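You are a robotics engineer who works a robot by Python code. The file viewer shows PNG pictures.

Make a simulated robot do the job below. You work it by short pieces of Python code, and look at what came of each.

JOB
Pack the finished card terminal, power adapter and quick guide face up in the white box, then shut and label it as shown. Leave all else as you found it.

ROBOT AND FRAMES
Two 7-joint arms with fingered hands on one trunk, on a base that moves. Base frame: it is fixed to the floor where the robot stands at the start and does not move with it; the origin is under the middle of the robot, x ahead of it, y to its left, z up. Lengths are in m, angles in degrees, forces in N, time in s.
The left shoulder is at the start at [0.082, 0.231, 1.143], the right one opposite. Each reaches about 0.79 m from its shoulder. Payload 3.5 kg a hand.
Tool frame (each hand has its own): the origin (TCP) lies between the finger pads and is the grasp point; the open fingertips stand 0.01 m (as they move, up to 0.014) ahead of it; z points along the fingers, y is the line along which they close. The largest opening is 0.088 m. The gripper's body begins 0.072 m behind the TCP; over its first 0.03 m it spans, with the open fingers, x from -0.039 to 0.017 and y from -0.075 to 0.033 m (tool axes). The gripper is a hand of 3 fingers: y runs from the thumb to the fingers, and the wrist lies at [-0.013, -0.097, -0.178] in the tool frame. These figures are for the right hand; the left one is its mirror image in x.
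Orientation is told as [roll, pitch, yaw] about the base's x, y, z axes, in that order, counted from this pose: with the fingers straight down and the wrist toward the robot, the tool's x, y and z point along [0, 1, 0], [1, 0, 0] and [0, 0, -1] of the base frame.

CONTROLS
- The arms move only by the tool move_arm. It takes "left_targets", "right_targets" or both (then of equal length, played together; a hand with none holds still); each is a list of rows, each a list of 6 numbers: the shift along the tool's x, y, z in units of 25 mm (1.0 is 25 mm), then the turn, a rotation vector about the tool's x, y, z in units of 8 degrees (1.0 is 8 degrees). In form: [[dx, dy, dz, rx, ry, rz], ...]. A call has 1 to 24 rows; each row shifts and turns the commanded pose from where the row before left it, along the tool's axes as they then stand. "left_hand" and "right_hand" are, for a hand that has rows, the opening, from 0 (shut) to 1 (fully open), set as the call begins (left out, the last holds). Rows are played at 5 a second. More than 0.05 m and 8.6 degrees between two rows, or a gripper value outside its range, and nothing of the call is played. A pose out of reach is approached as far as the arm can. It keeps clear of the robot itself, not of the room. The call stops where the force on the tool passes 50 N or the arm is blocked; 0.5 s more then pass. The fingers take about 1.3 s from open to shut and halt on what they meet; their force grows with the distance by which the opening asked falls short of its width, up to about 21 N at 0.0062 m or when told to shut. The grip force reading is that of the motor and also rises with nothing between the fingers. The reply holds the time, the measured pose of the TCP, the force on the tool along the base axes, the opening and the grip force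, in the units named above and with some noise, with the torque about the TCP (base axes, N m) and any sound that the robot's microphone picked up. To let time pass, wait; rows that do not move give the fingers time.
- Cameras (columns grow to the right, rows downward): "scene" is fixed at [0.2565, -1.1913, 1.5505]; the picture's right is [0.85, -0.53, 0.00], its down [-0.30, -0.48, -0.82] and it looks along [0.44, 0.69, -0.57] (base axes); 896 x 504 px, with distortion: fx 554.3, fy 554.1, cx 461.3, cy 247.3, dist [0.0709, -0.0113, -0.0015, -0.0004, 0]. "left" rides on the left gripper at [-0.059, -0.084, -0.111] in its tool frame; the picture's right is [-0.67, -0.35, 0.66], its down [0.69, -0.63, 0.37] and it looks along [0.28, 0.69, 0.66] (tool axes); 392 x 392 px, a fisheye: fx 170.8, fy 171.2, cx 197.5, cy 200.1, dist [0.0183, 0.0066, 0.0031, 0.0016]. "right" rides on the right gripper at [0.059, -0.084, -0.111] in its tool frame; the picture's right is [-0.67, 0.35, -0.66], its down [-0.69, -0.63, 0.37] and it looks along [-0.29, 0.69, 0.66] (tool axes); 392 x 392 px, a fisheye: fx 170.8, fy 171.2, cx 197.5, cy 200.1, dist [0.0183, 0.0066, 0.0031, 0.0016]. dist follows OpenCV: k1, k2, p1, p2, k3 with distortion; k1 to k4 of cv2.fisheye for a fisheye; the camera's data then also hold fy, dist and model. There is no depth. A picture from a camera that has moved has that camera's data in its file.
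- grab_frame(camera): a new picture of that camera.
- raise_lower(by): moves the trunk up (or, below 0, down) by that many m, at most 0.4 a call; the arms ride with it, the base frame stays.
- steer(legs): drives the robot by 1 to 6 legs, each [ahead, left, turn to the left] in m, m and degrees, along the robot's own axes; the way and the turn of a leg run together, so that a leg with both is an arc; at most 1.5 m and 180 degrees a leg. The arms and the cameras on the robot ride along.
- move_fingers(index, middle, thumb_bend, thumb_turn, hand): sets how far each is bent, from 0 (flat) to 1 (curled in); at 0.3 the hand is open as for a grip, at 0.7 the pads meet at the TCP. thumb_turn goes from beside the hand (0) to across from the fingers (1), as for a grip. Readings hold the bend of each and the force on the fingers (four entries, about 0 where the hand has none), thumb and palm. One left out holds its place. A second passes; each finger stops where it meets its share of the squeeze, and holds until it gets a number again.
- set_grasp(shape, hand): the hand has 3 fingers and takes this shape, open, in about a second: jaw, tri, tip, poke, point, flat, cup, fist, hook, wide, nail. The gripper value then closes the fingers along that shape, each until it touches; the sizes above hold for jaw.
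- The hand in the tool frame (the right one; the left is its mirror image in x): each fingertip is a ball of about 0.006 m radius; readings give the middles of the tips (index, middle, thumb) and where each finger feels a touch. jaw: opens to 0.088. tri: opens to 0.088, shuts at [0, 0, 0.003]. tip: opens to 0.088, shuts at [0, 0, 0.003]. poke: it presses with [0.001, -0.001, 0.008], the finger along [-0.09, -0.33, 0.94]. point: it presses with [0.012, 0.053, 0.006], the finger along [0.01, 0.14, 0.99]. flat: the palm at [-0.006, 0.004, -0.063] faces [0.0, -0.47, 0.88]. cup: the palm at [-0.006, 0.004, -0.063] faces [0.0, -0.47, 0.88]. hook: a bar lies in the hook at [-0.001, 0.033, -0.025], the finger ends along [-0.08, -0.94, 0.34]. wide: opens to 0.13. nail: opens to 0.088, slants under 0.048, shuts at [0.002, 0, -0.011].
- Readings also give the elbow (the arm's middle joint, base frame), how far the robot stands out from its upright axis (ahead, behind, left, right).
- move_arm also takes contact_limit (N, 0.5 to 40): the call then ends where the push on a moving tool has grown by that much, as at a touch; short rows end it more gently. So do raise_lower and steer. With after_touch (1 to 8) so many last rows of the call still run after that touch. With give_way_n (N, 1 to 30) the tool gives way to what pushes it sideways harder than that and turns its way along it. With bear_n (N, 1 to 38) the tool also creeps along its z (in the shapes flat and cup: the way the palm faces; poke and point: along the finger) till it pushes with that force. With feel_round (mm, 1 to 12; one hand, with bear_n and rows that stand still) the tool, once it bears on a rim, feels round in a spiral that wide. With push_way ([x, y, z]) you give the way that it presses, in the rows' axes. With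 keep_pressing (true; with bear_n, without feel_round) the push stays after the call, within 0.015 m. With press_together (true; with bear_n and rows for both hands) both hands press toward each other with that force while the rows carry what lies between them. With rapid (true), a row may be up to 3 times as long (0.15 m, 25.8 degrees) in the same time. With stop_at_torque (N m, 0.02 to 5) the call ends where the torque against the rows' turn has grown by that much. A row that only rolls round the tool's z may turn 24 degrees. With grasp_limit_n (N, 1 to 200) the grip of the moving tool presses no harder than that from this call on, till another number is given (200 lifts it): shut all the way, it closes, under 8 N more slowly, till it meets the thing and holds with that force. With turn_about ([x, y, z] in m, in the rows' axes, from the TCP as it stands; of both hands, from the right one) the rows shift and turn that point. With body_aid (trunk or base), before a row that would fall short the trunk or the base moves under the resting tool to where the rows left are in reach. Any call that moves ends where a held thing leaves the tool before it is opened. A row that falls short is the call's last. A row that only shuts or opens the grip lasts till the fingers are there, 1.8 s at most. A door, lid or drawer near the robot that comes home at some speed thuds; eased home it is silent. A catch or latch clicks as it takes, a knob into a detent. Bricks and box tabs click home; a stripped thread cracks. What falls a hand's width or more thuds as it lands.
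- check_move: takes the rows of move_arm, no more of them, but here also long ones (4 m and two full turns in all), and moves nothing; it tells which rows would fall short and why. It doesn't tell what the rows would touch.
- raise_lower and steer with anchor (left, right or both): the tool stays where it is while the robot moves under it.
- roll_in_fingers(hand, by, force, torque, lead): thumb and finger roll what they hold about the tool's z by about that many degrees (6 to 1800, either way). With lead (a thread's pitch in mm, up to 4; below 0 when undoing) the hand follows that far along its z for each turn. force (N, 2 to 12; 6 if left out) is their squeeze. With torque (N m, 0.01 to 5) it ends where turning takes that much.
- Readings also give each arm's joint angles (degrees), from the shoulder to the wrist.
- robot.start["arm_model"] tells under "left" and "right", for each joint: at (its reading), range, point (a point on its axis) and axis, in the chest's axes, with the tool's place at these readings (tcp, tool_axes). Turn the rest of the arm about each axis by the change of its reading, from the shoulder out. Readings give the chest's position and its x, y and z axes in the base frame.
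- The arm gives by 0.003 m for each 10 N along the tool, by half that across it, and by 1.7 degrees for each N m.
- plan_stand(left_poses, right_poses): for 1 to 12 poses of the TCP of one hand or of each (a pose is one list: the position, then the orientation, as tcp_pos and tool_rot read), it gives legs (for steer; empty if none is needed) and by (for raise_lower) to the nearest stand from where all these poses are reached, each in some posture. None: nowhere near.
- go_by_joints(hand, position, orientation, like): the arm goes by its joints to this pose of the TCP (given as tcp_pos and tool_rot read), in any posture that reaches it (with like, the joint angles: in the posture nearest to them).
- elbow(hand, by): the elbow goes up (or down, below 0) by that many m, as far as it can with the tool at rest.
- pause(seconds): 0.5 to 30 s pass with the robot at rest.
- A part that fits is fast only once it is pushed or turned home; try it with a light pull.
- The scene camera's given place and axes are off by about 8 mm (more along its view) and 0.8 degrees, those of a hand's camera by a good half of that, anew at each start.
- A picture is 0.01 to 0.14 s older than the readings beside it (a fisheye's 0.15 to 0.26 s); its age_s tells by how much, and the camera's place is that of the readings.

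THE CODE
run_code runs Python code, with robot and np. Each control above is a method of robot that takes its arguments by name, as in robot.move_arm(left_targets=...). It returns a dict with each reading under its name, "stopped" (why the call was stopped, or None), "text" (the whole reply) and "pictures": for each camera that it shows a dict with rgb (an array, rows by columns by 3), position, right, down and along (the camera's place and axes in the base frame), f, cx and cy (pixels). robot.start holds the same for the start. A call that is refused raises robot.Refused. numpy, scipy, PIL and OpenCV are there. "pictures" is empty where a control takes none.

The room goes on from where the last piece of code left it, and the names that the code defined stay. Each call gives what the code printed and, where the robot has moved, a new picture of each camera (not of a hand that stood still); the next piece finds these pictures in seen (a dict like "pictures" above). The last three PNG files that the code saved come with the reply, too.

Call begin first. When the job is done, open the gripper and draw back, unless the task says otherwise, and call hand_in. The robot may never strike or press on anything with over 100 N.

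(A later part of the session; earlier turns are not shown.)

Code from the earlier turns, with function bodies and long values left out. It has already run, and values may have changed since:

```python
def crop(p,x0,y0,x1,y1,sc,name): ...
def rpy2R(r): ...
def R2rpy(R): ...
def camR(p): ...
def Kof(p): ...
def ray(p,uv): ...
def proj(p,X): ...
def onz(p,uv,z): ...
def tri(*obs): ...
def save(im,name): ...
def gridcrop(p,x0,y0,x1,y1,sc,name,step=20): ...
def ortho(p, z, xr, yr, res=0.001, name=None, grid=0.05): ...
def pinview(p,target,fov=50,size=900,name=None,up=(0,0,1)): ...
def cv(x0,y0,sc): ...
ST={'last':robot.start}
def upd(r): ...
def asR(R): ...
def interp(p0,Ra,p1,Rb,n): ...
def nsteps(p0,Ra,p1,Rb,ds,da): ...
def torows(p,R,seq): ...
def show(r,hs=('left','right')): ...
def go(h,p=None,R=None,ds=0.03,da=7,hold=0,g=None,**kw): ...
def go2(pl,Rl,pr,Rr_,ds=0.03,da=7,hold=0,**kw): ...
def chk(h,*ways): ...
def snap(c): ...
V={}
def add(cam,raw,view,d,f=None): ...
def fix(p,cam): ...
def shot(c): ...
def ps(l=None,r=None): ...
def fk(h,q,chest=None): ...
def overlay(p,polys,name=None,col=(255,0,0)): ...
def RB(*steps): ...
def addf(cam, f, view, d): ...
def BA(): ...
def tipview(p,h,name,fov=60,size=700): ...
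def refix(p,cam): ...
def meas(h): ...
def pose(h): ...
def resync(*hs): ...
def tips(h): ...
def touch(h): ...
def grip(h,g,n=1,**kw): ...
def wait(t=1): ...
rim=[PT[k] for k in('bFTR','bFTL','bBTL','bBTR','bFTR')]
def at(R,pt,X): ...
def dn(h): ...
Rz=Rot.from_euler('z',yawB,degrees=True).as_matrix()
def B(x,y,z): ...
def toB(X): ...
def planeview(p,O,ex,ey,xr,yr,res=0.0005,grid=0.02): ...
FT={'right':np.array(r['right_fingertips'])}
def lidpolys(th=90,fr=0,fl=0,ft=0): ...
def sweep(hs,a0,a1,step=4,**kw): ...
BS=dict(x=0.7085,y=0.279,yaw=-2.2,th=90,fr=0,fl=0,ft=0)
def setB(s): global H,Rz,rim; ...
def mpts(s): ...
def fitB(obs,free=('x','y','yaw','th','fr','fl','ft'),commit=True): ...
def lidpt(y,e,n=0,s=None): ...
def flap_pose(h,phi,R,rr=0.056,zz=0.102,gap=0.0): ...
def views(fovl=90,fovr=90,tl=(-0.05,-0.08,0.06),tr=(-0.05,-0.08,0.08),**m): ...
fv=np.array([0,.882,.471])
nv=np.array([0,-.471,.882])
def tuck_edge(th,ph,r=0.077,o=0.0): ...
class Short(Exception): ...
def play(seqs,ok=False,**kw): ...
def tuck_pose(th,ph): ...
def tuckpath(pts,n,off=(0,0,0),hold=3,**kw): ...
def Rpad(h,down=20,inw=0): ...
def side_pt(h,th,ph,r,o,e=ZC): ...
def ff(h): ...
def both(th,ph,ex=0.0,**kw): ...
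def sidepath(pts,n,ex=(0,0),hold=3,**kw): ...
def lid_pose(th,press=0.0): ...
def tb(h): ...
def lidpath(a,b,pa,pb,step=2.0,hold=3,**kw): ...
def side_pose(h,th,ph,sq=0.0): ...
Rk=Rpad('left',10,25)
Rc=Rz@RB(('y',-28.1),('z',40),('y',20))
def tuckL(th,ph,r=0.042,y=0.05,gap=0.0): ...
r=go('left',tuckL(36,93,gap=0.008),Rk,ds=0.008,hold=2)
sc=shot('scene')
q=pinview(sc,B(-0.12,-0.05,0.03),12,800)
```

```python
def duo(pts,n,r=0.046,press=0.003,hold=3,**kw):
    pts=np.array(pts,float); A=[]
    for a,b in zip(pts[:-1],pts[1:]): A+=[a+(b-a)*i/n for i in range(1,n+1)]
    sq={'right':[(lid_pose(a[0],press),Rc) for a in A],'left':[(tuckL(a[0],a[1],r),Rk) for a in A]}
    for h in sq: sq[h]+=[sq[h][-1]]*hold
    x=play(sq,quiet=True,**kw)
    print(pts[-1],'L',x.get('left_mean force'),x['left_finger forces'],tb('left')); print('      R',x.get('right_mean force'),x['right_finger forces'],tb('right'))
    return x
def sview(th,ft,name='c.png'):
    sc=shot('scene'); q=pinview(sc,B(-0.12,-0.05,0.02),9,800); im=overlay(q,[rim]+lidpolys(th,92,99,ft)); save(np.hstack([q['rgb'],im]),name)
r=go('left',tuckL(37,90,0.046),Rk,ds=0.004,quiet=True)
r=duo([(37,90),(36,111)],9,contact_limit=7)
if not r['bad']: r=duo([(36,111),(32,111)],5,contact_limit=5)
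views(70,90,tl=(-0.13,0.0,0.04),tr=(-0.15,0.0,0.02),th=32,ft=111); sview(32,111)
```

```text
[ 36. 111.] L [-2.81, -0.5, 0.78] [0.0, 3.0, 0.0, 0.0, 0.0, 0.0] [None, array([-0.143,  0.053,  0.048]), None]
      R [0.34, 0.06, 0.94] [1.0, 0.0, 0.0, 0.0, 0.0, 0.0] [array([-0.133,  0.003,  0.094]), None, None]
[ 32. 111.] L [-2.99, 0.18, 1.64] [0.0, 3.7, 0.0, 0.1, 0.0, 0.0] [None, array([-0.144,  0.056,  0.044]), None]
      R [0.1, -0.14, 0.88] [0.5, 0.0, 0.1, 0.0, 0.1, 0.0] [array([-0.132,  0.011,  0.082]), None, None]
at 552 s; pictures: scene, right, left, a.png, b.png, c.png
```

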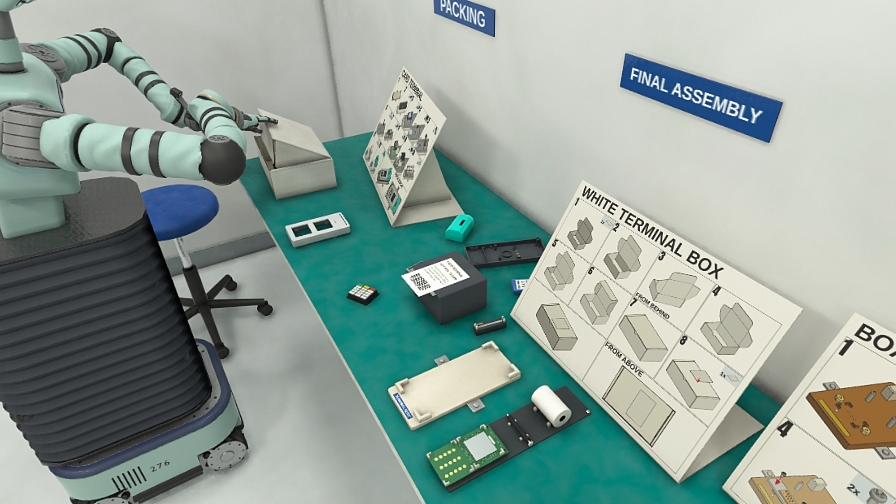

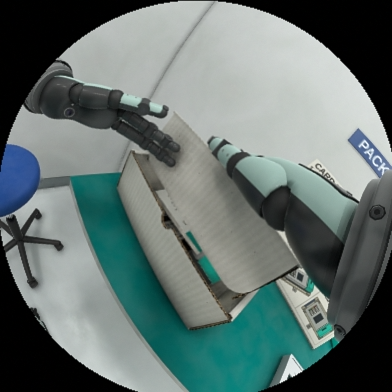

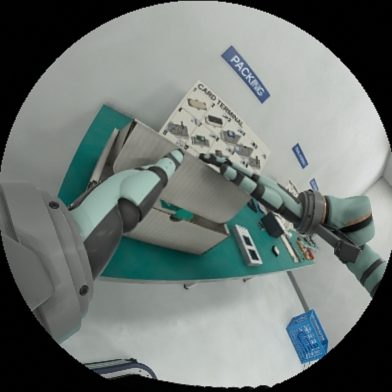

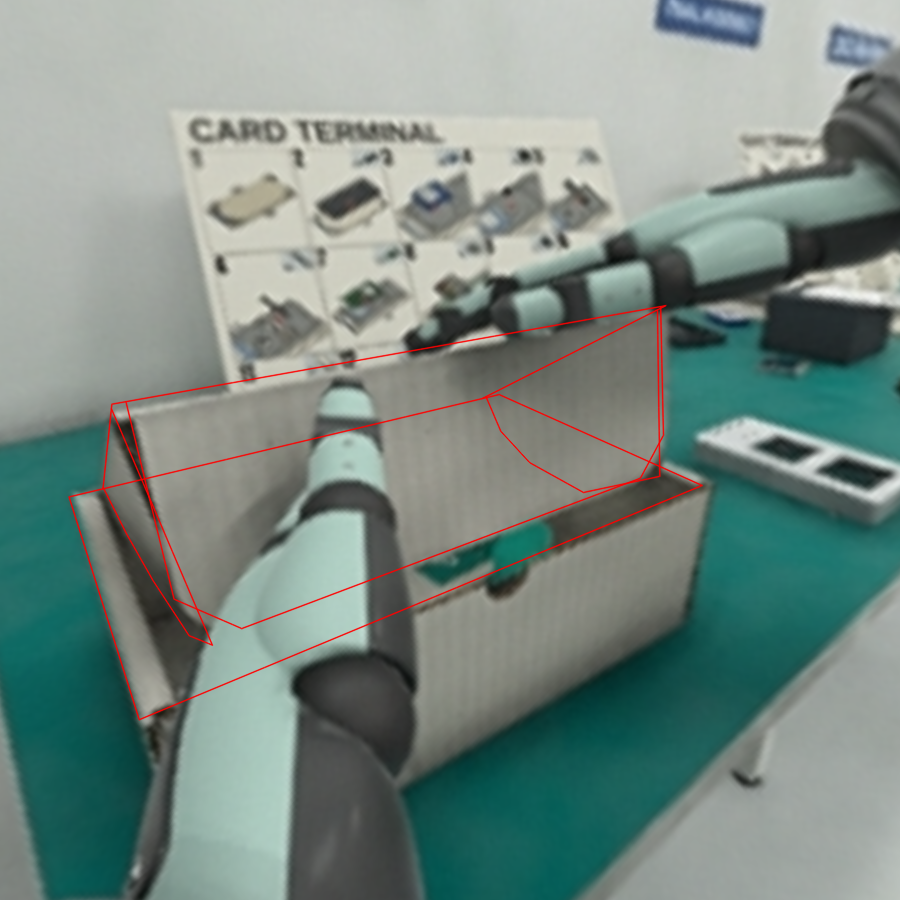

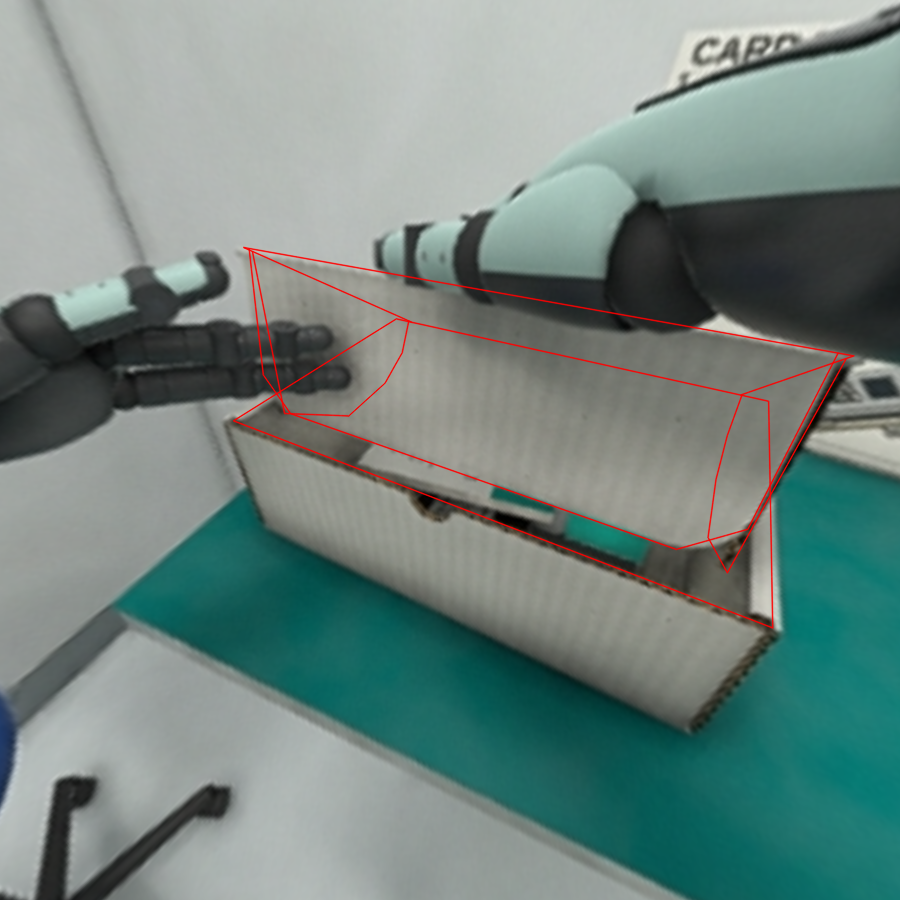

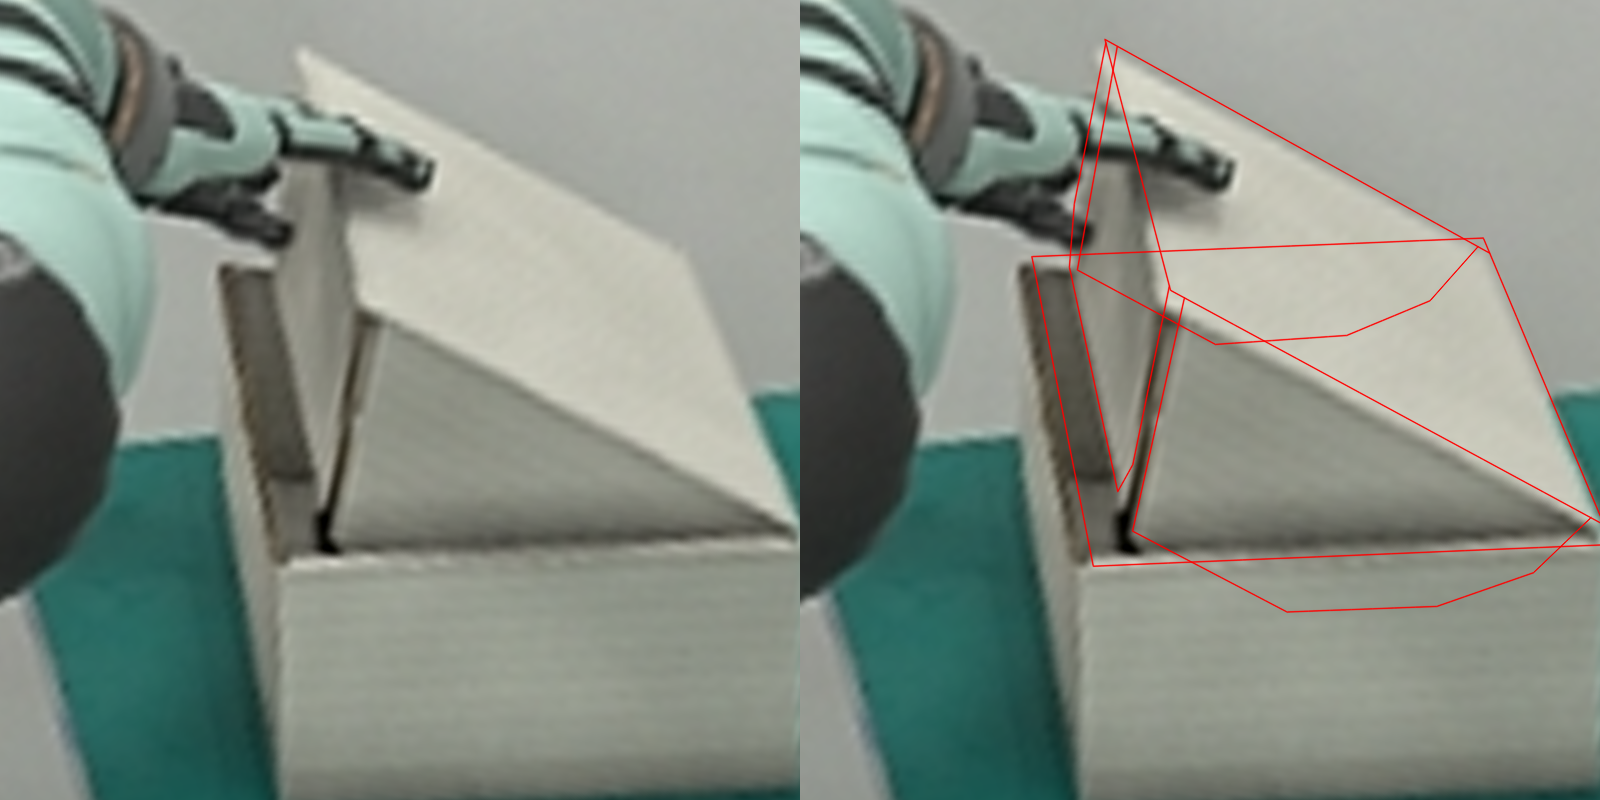

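```python
r=duo([(32,111),(24,108)],8,r=0.044,contact_limit=5)
if not r['bad']:
    r=go('left',pose('left')[0]-0.02*Rz[:,0]+[0,0,0.003],Rk,ds=0.003,quiet=True)
    r=go('left',B(-0.225,0.17,0.05)-Rk@FT['left'][1],Rk,quiet=True)
    r=lidpath(24,10,0.003,0.002,step=1.5,contact_limit=6)
views(70,90,tl=(-0.11,0.0,0.0),tr=(-0.13,0.0,0.0),th=10,ft=100); sview(10,100)
```

```text
[ 24. 108.] L [-2.15, 0.88, -0.74] [0.0, 2.0, 0.0, 0.0, 0.0, 0.0] [None, array([-0.149,  0.053,  0.023]), None]
      R [1.12, 0.34, 1.9] [1.8, 0.1, 0.0, 0.0, 0.0, 0.0] [array([-0.141,  0.01 ,  0.062]), None, None]
10 [0.32, 0.0, 0.96] [0.0, 1.3, 0.0, 0.1, 0.0, 0.0] [None, array([-0.133,  0.003,  0.021]), None] [-0.159 -0.     0.03 ] []
at 561 s; pictures: scene, right, left, a.png, b.png, c.png
```

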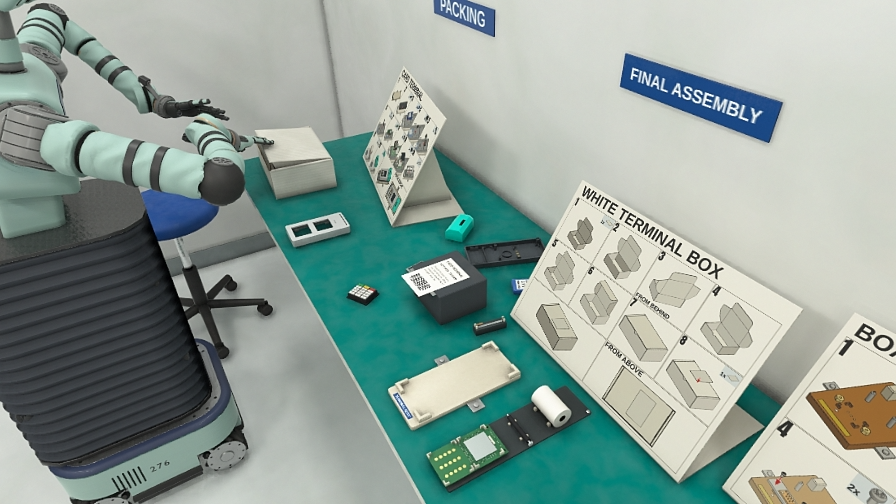

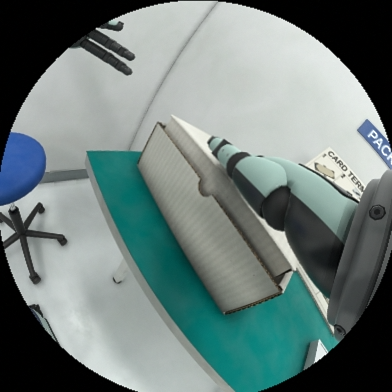

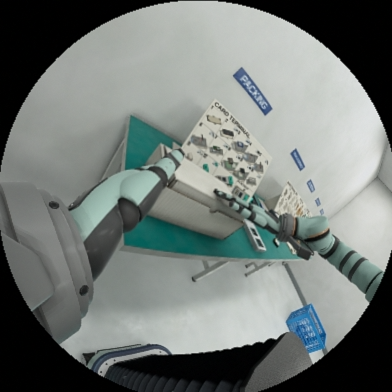

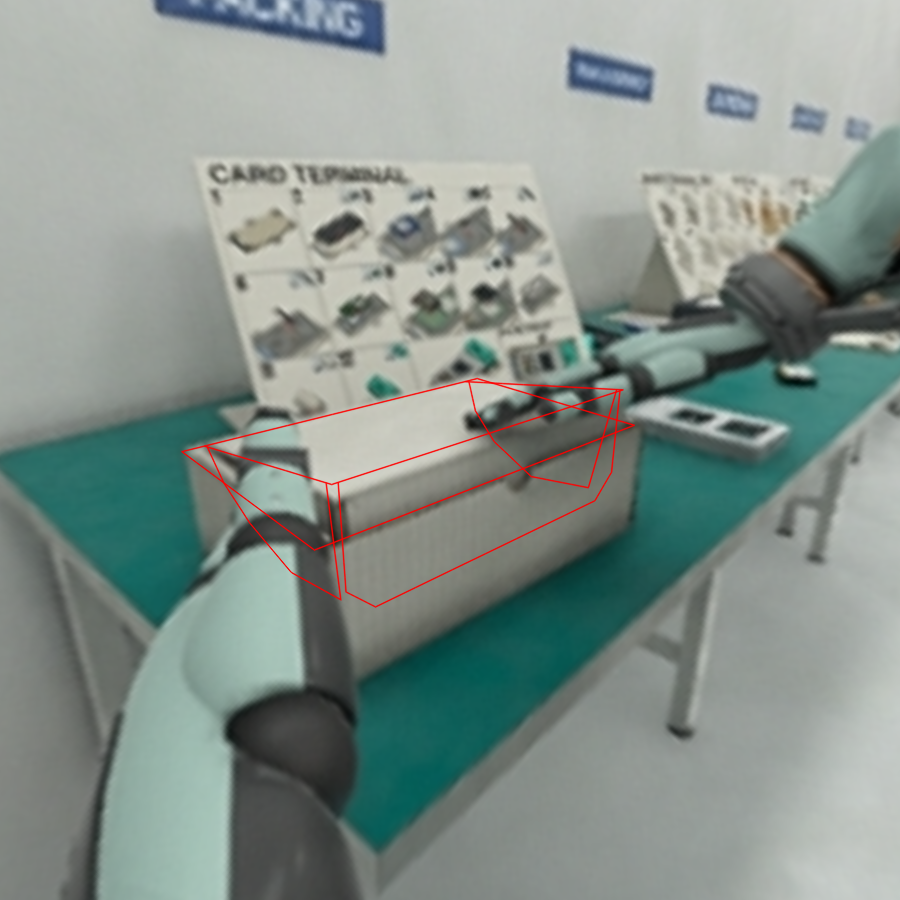

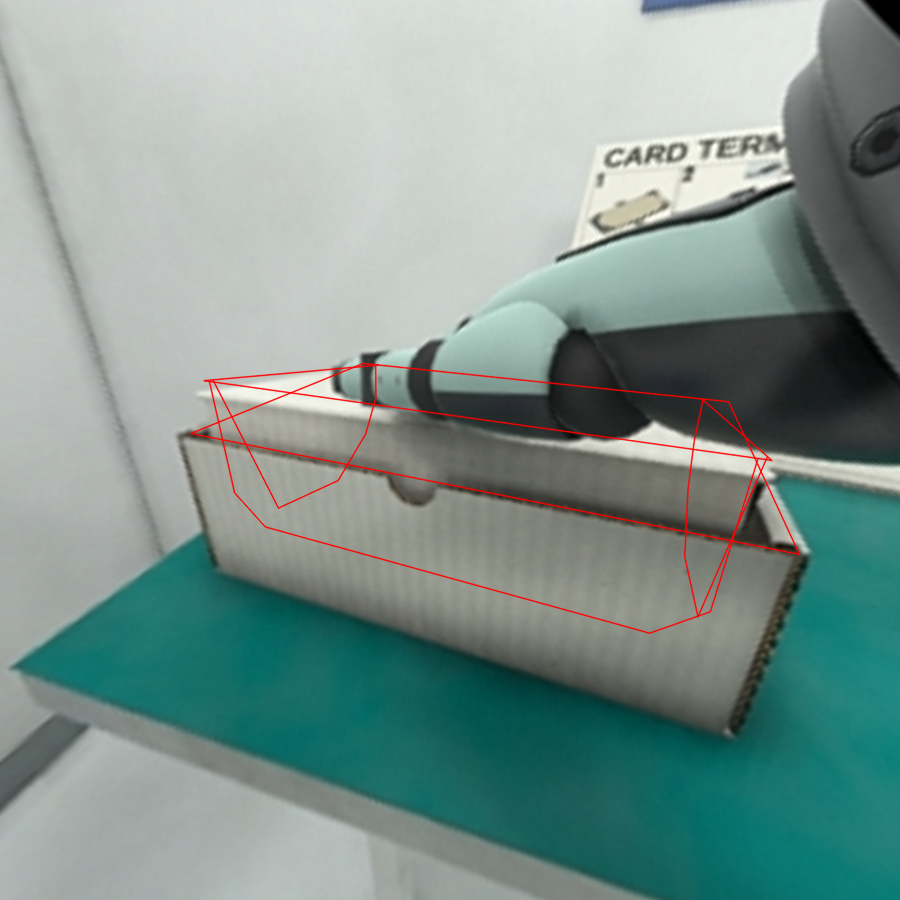

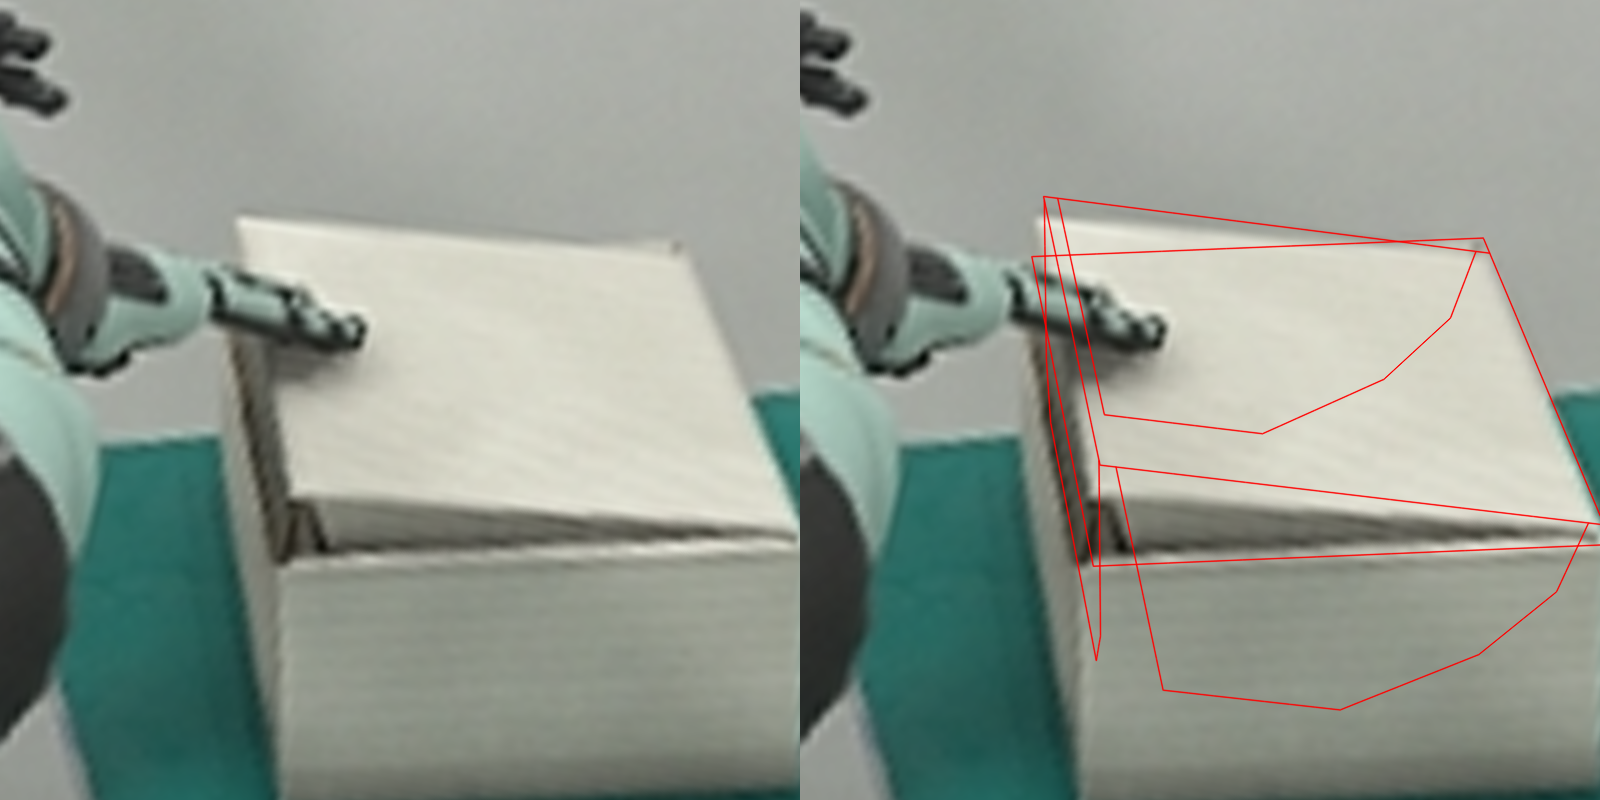

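```python
def extra(r): return [l for l in r['text'].split('\n') if not (l.startswith(('left','right','t:','chest','stands','robot x','trunk')))]
for i in range(8):
    r=go('right',pose('right')[0]+[-0.0003,0,-0.004],Rc,ds=0.001,hold=3,contact_limit=5,quiet=True)
    print(r.get('right_mean force'),r['right_finger forces'],tb('right'),extra(r))
    if r['bad'] or ff('right')>6: break
views(70,90,tl=(-0.11,0.0,0.0),tr=(-0.13,0.0,0.0),th=0,ft=93); sview(0,93)
```

```text
[-0.13, -0.04, 1.13] [0.0, 1.1, 0.1, 0.0, 0.0, 0.1] [None, array([-0.133,  0.002,  0.018]), None] []
[0.2, 0.09, 0.9] [0.0, 0.8, 0.0, 0.1, 0.0, 0.0] [None, array([-0.133,  0.003,  0.015]), None] []
[0.36, 0.22, 1.2] [0.0, 1.0, 0.0, 0.0, 0.1, 0.1] [None, array([-0.134,  0.003,  0.011]), None] []
[0.06, 0.04, 0.84] [0.1, 0.9, 0.1, 0.0, 0.1, 0.0] [None, array([-0.135,  0.003,  0.007]), None] []
[-0.24, 0.29, 0.69] [0.1, 0.7, 0.0, 0.0, 0.0, 0.1] [None, array([-0.135,  0.003,  0.006]), None] []
[-0.21, 0.32, 2.79] [0.0, 2.6, 0.0, 0.0, 0.0, 0.1] [None, array([-0.134,  0.004, -0.001]), None] []
[-0.54, -0.32, 5.82] [0.1, 6.3, 0.0, 0.0, 0.0, 0.1] [None, array([-0.133,  0.005,  0.001]), None] []
at 576 s; pictures: scene, right, a.png, b.png, c.png
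```

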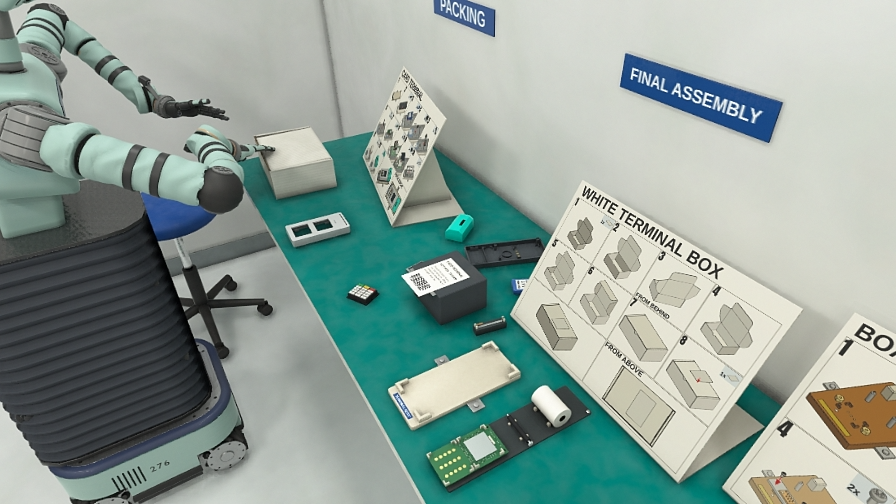

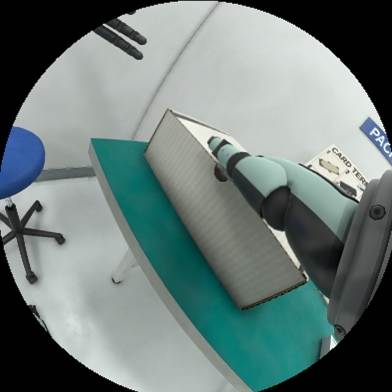

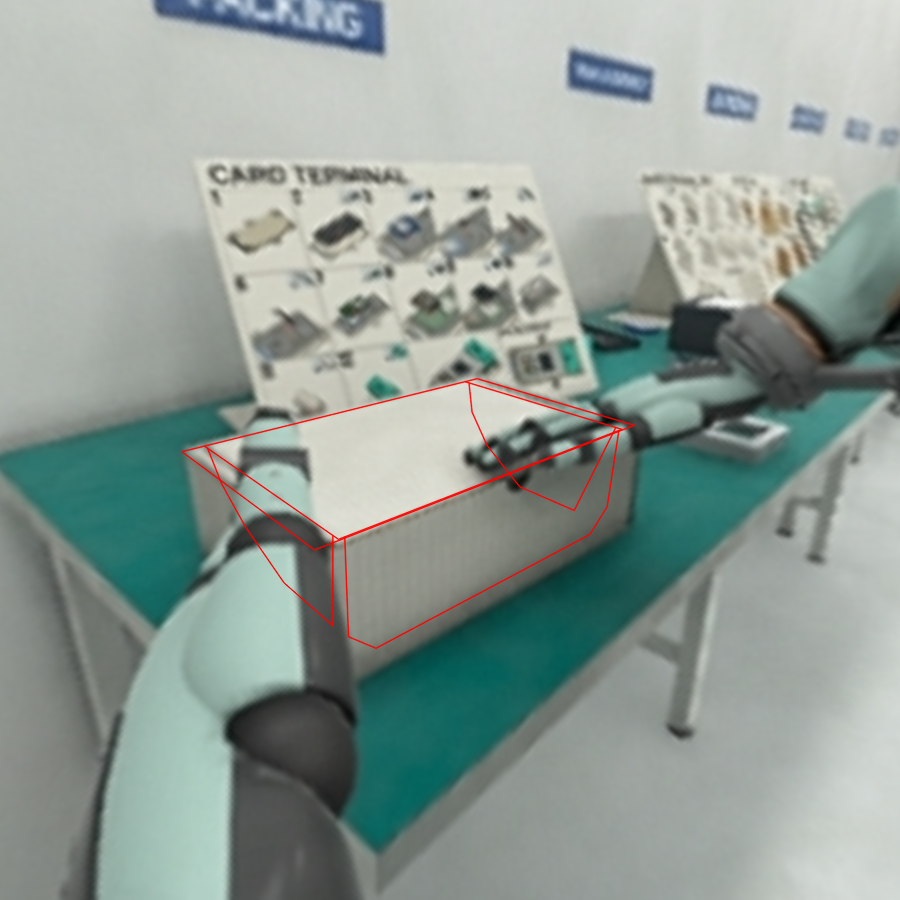

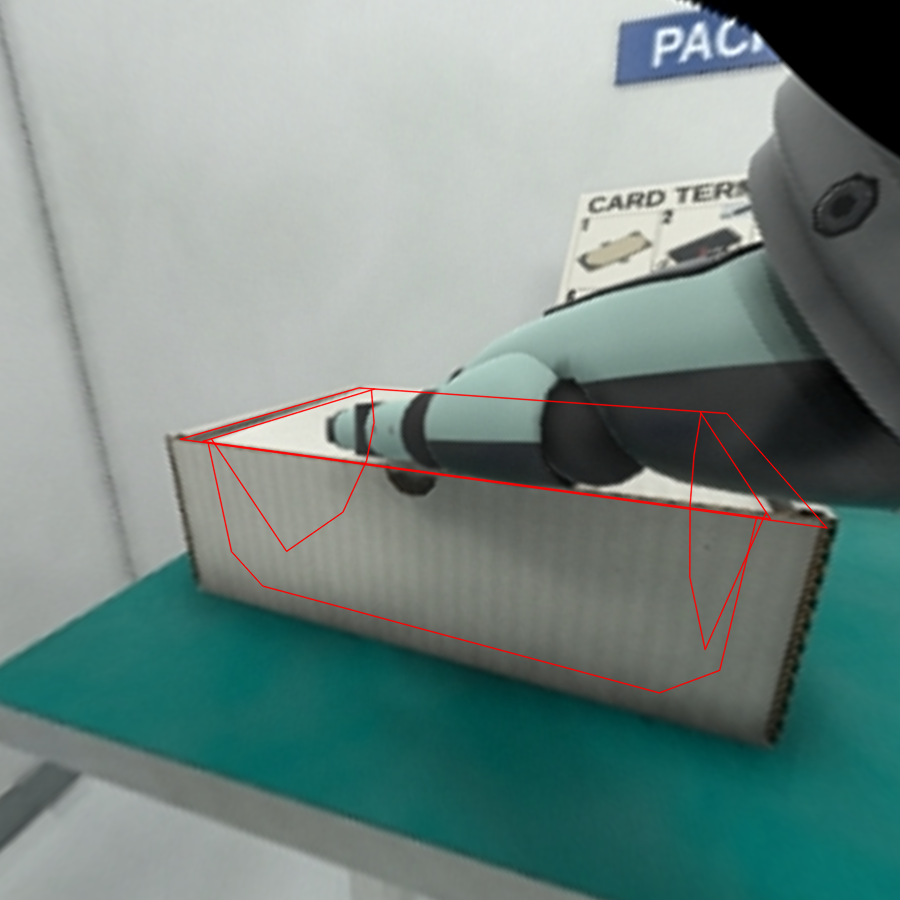

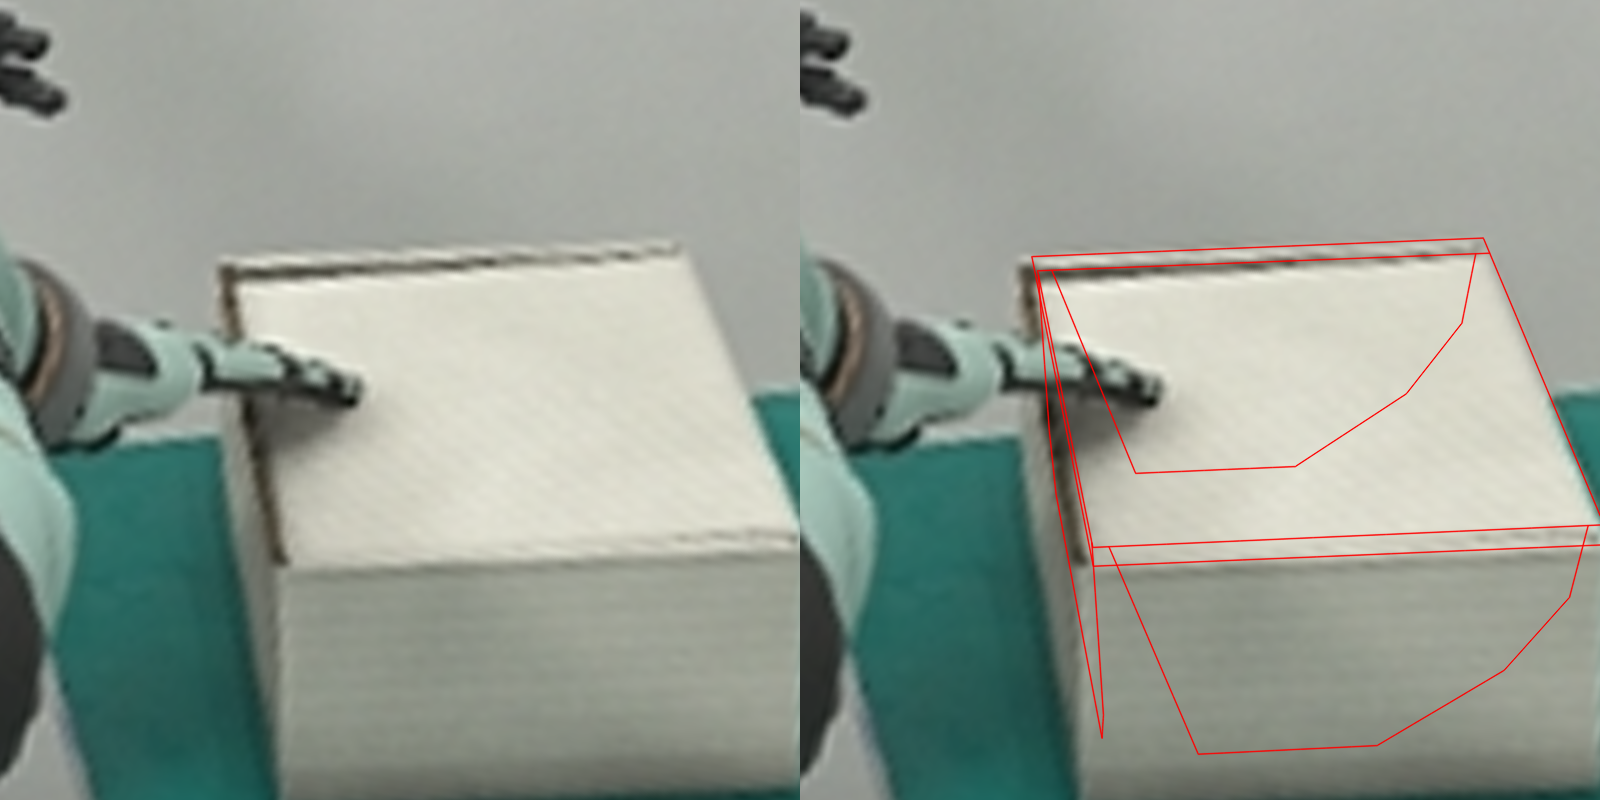

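```python
import inspect
print(pose('right')); print(meas('right'))
print(FT, fv, nv)
print(Rc)
```

```text
(array([0.5074, 0.2771, 0.8493]), array([[-0.5036,  0.8601,  0.0809],
       [ 0.8361,  0.4617,  0.2964],
       [ 0.2176,  0.2169, -0.9516]]))
(array([0.5078, 0.2775, 0.8506]), array([[-0.5046,  0.8587,  0.0895],
       [ 0.8364,  0.4604,  0.2975],
       [ 0.2142,  0.225 , -0.9505]]))
{'right': array([[ 0.0096,  0.0821, -0.02  ],
       [-0.0093,  0.0883, -0.0165],
       [ 0.0348,  0.0464, -0.0399]]), 'left': array([[-0.0105,  0.0817, -0.0212],
       [ 0.0089,  0.087 , -0.0131],
       [-0.0339,  0.0483, -0.0383]])} [0.    0.882 0.471] [ 0.    -0.471  0.882]
[[-0.503   0.861   0.0751]
 [ 0.8359  0.4625  0.2957]
 [ 0.2198  0.2115 -0.9523]]
at 576 s; pictures: none, as the robot has not moved
```

```python
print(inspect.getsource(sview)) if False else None
r=wait(2); print(ff('right'), touch('right'))
p0,R0=pose('right')
for dz in [0.002,0.004,0.006,0.010]:
    go('right',p0+np.array([0,0,dz]),R0,hold=3,quiet=True)
    print(dz, tb('right'), ff('right'), touch('right'))
```

```text
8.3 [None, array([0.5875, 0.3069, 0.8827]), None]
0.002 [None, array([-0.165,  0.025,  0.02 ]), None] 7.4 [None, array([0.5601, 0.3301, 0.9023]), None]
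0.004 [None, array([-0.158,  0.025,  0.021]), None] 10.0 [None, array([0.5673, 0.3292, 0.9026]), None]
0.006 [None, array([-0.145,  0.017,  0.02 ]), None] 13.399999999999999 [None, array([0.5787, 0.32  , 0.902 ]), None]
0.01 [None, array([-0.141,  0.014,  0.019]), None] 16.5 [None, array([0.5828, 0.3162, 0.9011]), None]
at 583 s; pictures: scene, right
```

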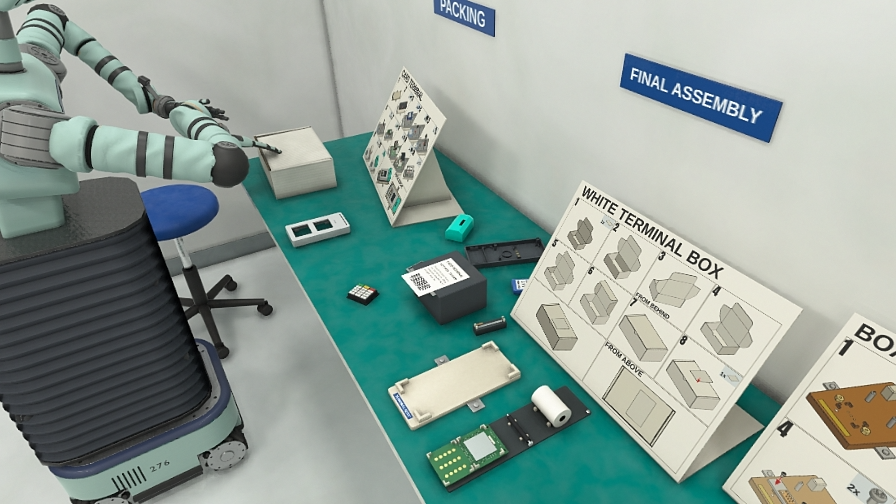

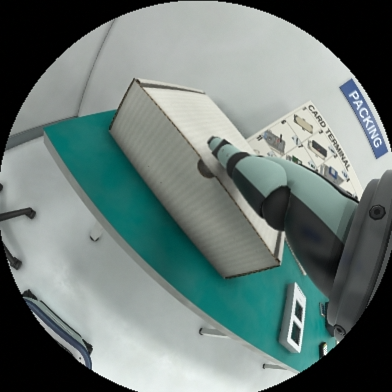

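```python
r=wait(1)
print(r['text'] if r else None)
print(tips('right'), [toB(t) for t in tips('right')])
p=shot('scene'); pinview(p,B(-0.1,0,0),fov=22,size=900,name='a.png')
q=shot('right'); pinview(q,B(-0.13,0,0),fov=70,size=900,name='b.png')
l=shot('left'); pinview(l,B(-0.13,0,0),fov=70,size=900,name='c.png')
```

```text
t: 583.7
left_tcp_pos: [0.433, 0.4748, 0.9525]
left_tool_rot: [-85.6, 8.7, -4.0]
left_wrist_force: [0.6, 0.2, -0.4]
left_mean force: [0.18, 0.18, 0.21]
left_torque: [0.01, -0.01, 0.01]
left_finger_gap: 0.0
left_gripper_force: 0.0
left_shape: flat
left_bend: [0.0, 0.0, 0.32, 0.0]
left_finger forces: [0.0, 0.0, 0.0, 0.0, 0.0, 0.0]
left_fingertips: [[-0.0105, 0.0817, -0.0212], [0.0094, 0.0884, -0.0164], [-0.0339, 0.0483, -0.0383]]
left_joint angles: [59.2, 101.6, -92.7, 129.6, 46.1, 39.8, 93.4]
left_elbow: [0.1969, 0.7947, 1.1731]
right_tcp_pos: [0.5094, 0.2791, 0.8635]
right_tool_rot: [3.1, -3.7, 6.8]
right_wrist_force: [1.2, 8.1, 16.7]
right_mean force: [0.39, 8.66, 16.44]
right_torque: [-0.19, -1.44, 0.76]
right_finger_gap: 0.0002
right_gripper_force: 0.0
right_shape: flat
right_bend: [0.0, 0.0, 0.32, 0.0]
right_finger forces: [0.0, 16.4, 0.0, 0.0, 0.0, 0.1]
right_fingertips: [[0.0102, 0.0818, -0.0206], [-0.0093, 0.0887, -0.0169], [0.0343, 0.0478, -0.0394]]
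right_touch: [-, [-0.0091, 0.0892, -0.014], -]
right_joint angles: [75.3, 33.0, -72.1, 117.3, 65.3, -108.8, 125.0]
right_elbow: [0.4095, -0.0454, 1.0298]
trunk travel left (down, up): [-0.2, 0.255]
robot x, y, heading: [0.0526, 0.2661, -0.5]
stands out: [0.554, 0.248, 0.607, 0.358]
chest position: [0.0758, 0.27, 1.1211]
chest axes: [[0.985, -0.0108, -0.172], [0.0104, 0.9999, -0.0029], [0.172, 0.0011, 0.9851]]
[[0.5652 0.324  0.9092]
 [0.5829 0.3144 0.9033]
 [0.5219 0.3169 0.9221]] [array([-0.159 ,  0.0194,  0.0272]), array([-0.1402,  0.012 ,  0.0213]), array([-0.2011,  0.0069,  0.0401])]
at 584 s; pictures: scene, a.png, b.png, c.png
```

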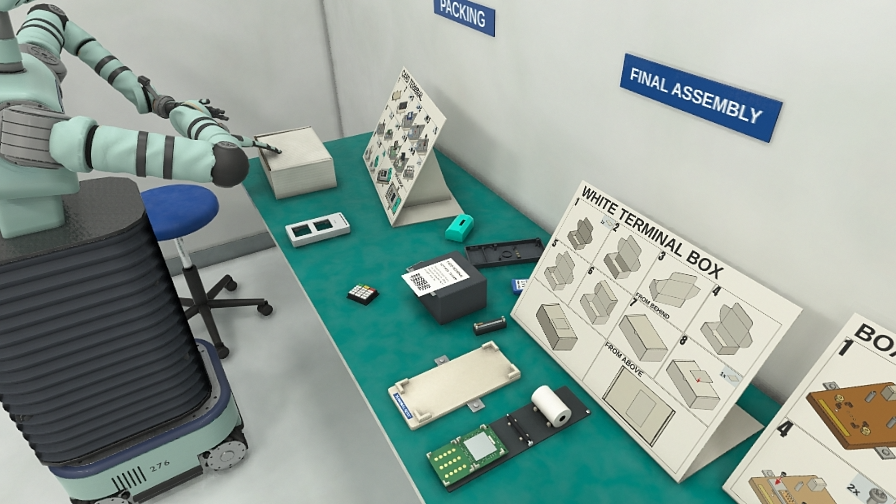

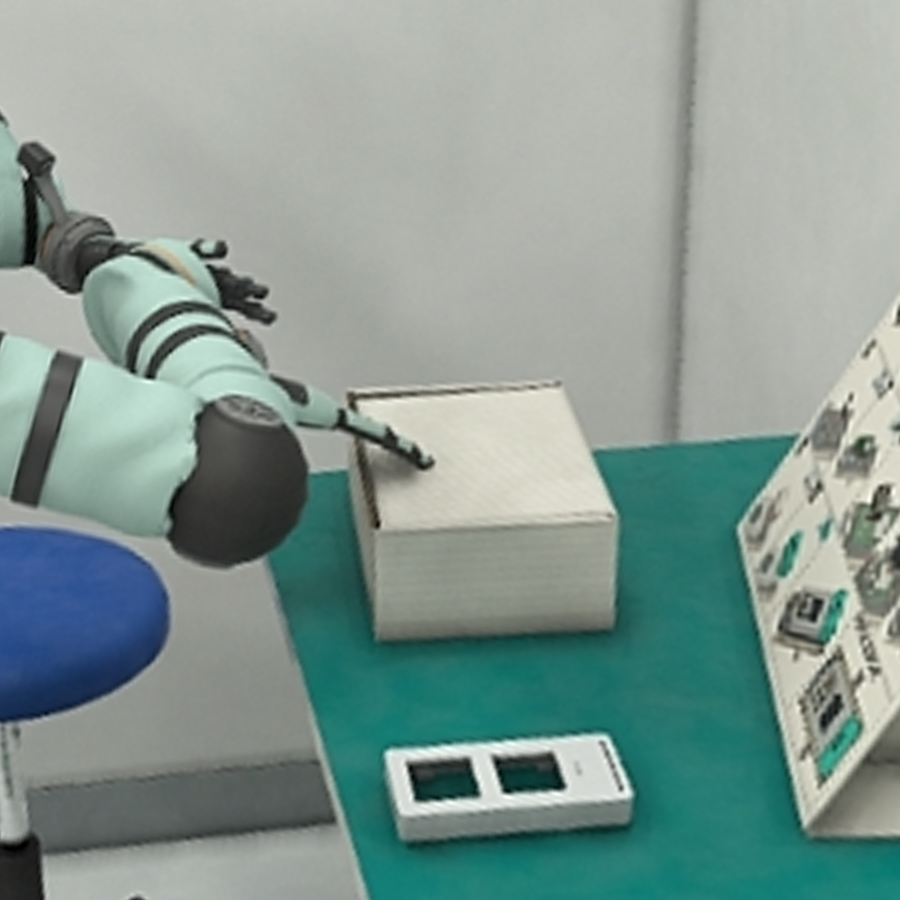

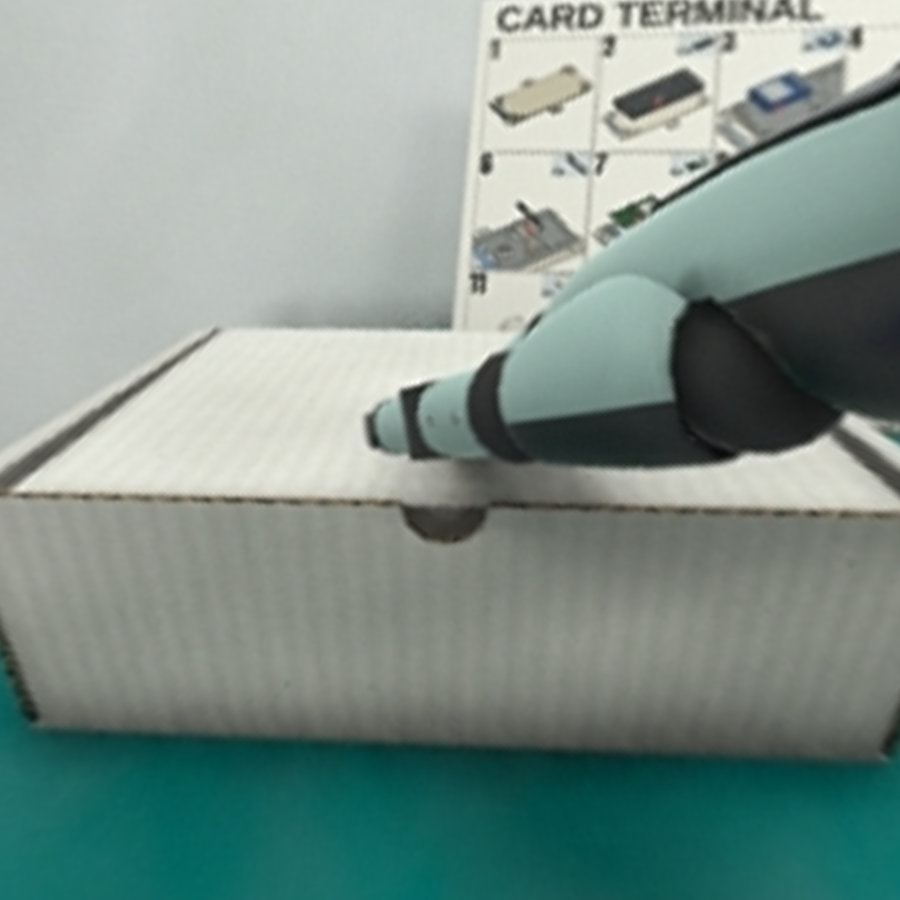

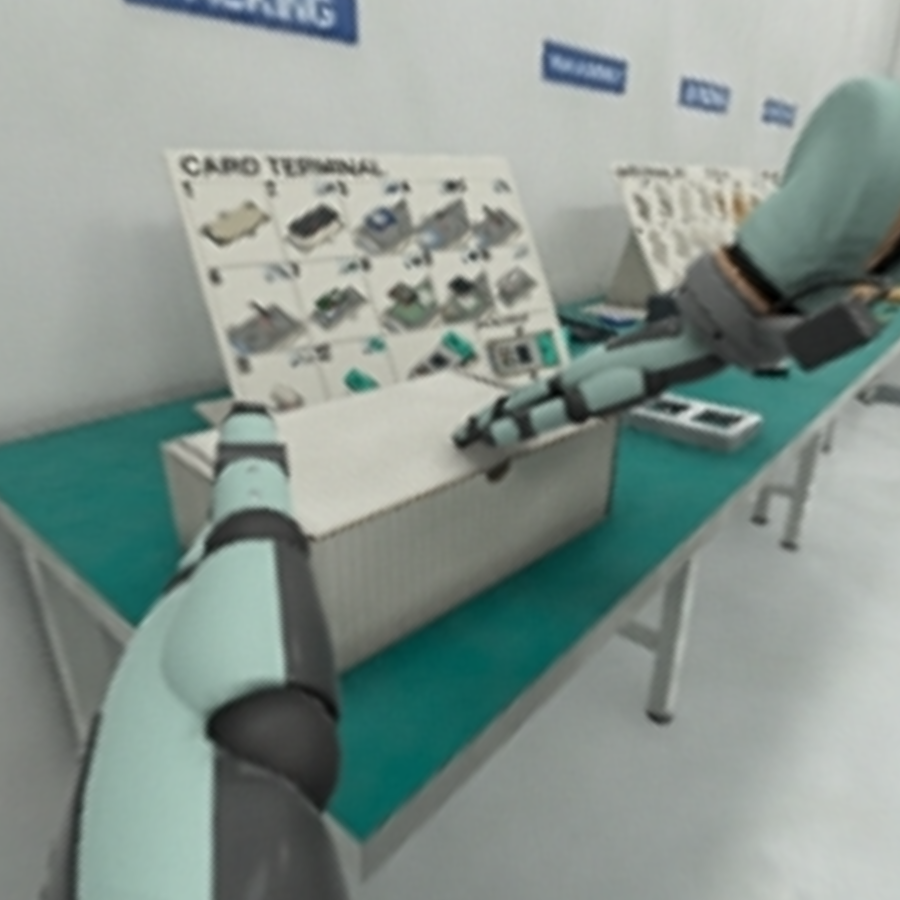

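```python
R0=np.array([[0.,1,0],[1,0,0],[0,0,-1]])
resync()
pa,Ra=pose('right'); print(pa,R2rpy(Ra)); print([toB(t) for t in tips('right')])
for dz in [0.006,0.011,0.015,0.02]:
    upd(robot.move_arm(right_targets=[list(Ra.T@np.array([0,0,0.005])/0.025)+[0,0,0]]+[[0]*6]*2))
    print(dz, [toB(t) for t in tips('right')][1], ff('right'))
resync()
```

```text
[0.5094 0.2791 0.8635] [ 3.1 -3.7  6.8]
[array([-0.1331, -0.0039,  0.0079]), array([-0.1214, -0.0209,  0.0036]), array([-0.1728,  0.0099,  0.0257])]
0.006 [-0.1226 -0.0226  0.0034] 14.2
0.011 [-0.1234 -0.0283  0.0033] 10.0
0.015 [-0.1234 -0.0287  0.0038] 4.5
0.02 [-0.1222 -0.0271  0.007 ] 0.7
at 588 s; pictures: scene, right
```

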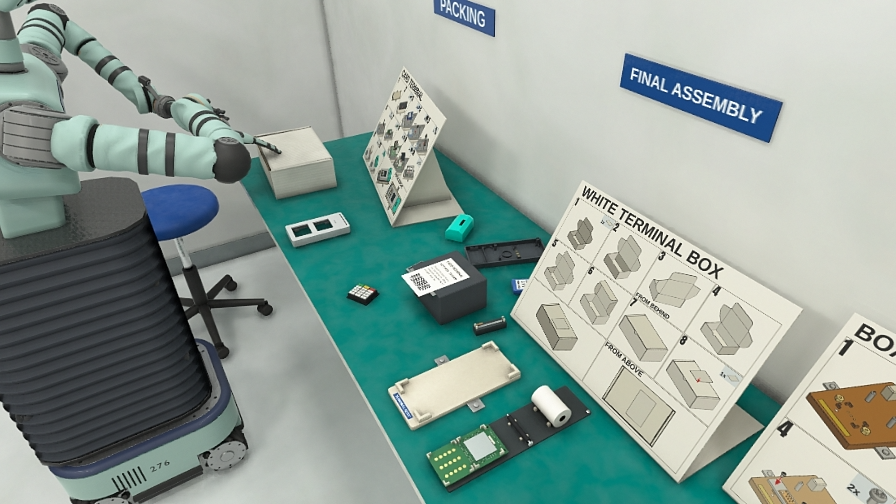

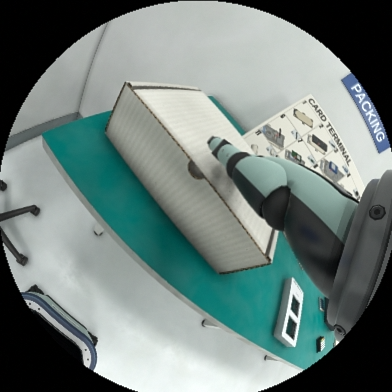

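```python
pa,Ra=pose('right'); print(pa,R2rpy(Ra))
for dz in [0.003,0.006,0.010,0.02,0.035]:
    go('right',pa+np.array([0,0,dz]),Ra,hold=3,quiet=True)
    print(dz, [toB(t) for t in tips('right')][1], ff('right'))
wait(2)
p=shot('scene'); pinview(p,B(-0.1,0,0),fov=22,size=900,name='a.png')
q=shot('right'); pinview(q,B(-0.13,0,0),fov=80,size=900,name='b.png')
l=shot('left'); pinview(l,B(-0.13,0,0),fov=70,size=900,name='c.png')
```

```text
[0.5082 0.2757 0.8745] [ 3.5 -0.9  5.3]
0.003 [-0.1214 -0.0272  0.0136] 0.8
0.006 [-0.1196 -0.0271  0.016 ] 0.1
0.01 [-0.1209 -0.0261  0.0207] 0.30000000000000004
0.02 [-0.1218 -0.0256  0.0285] 0.0
0.035 [-0.1214 -0.0262  0.0438] 0.4
at 594 s; pictures: scene, right, a.png, b.png, c.png
```

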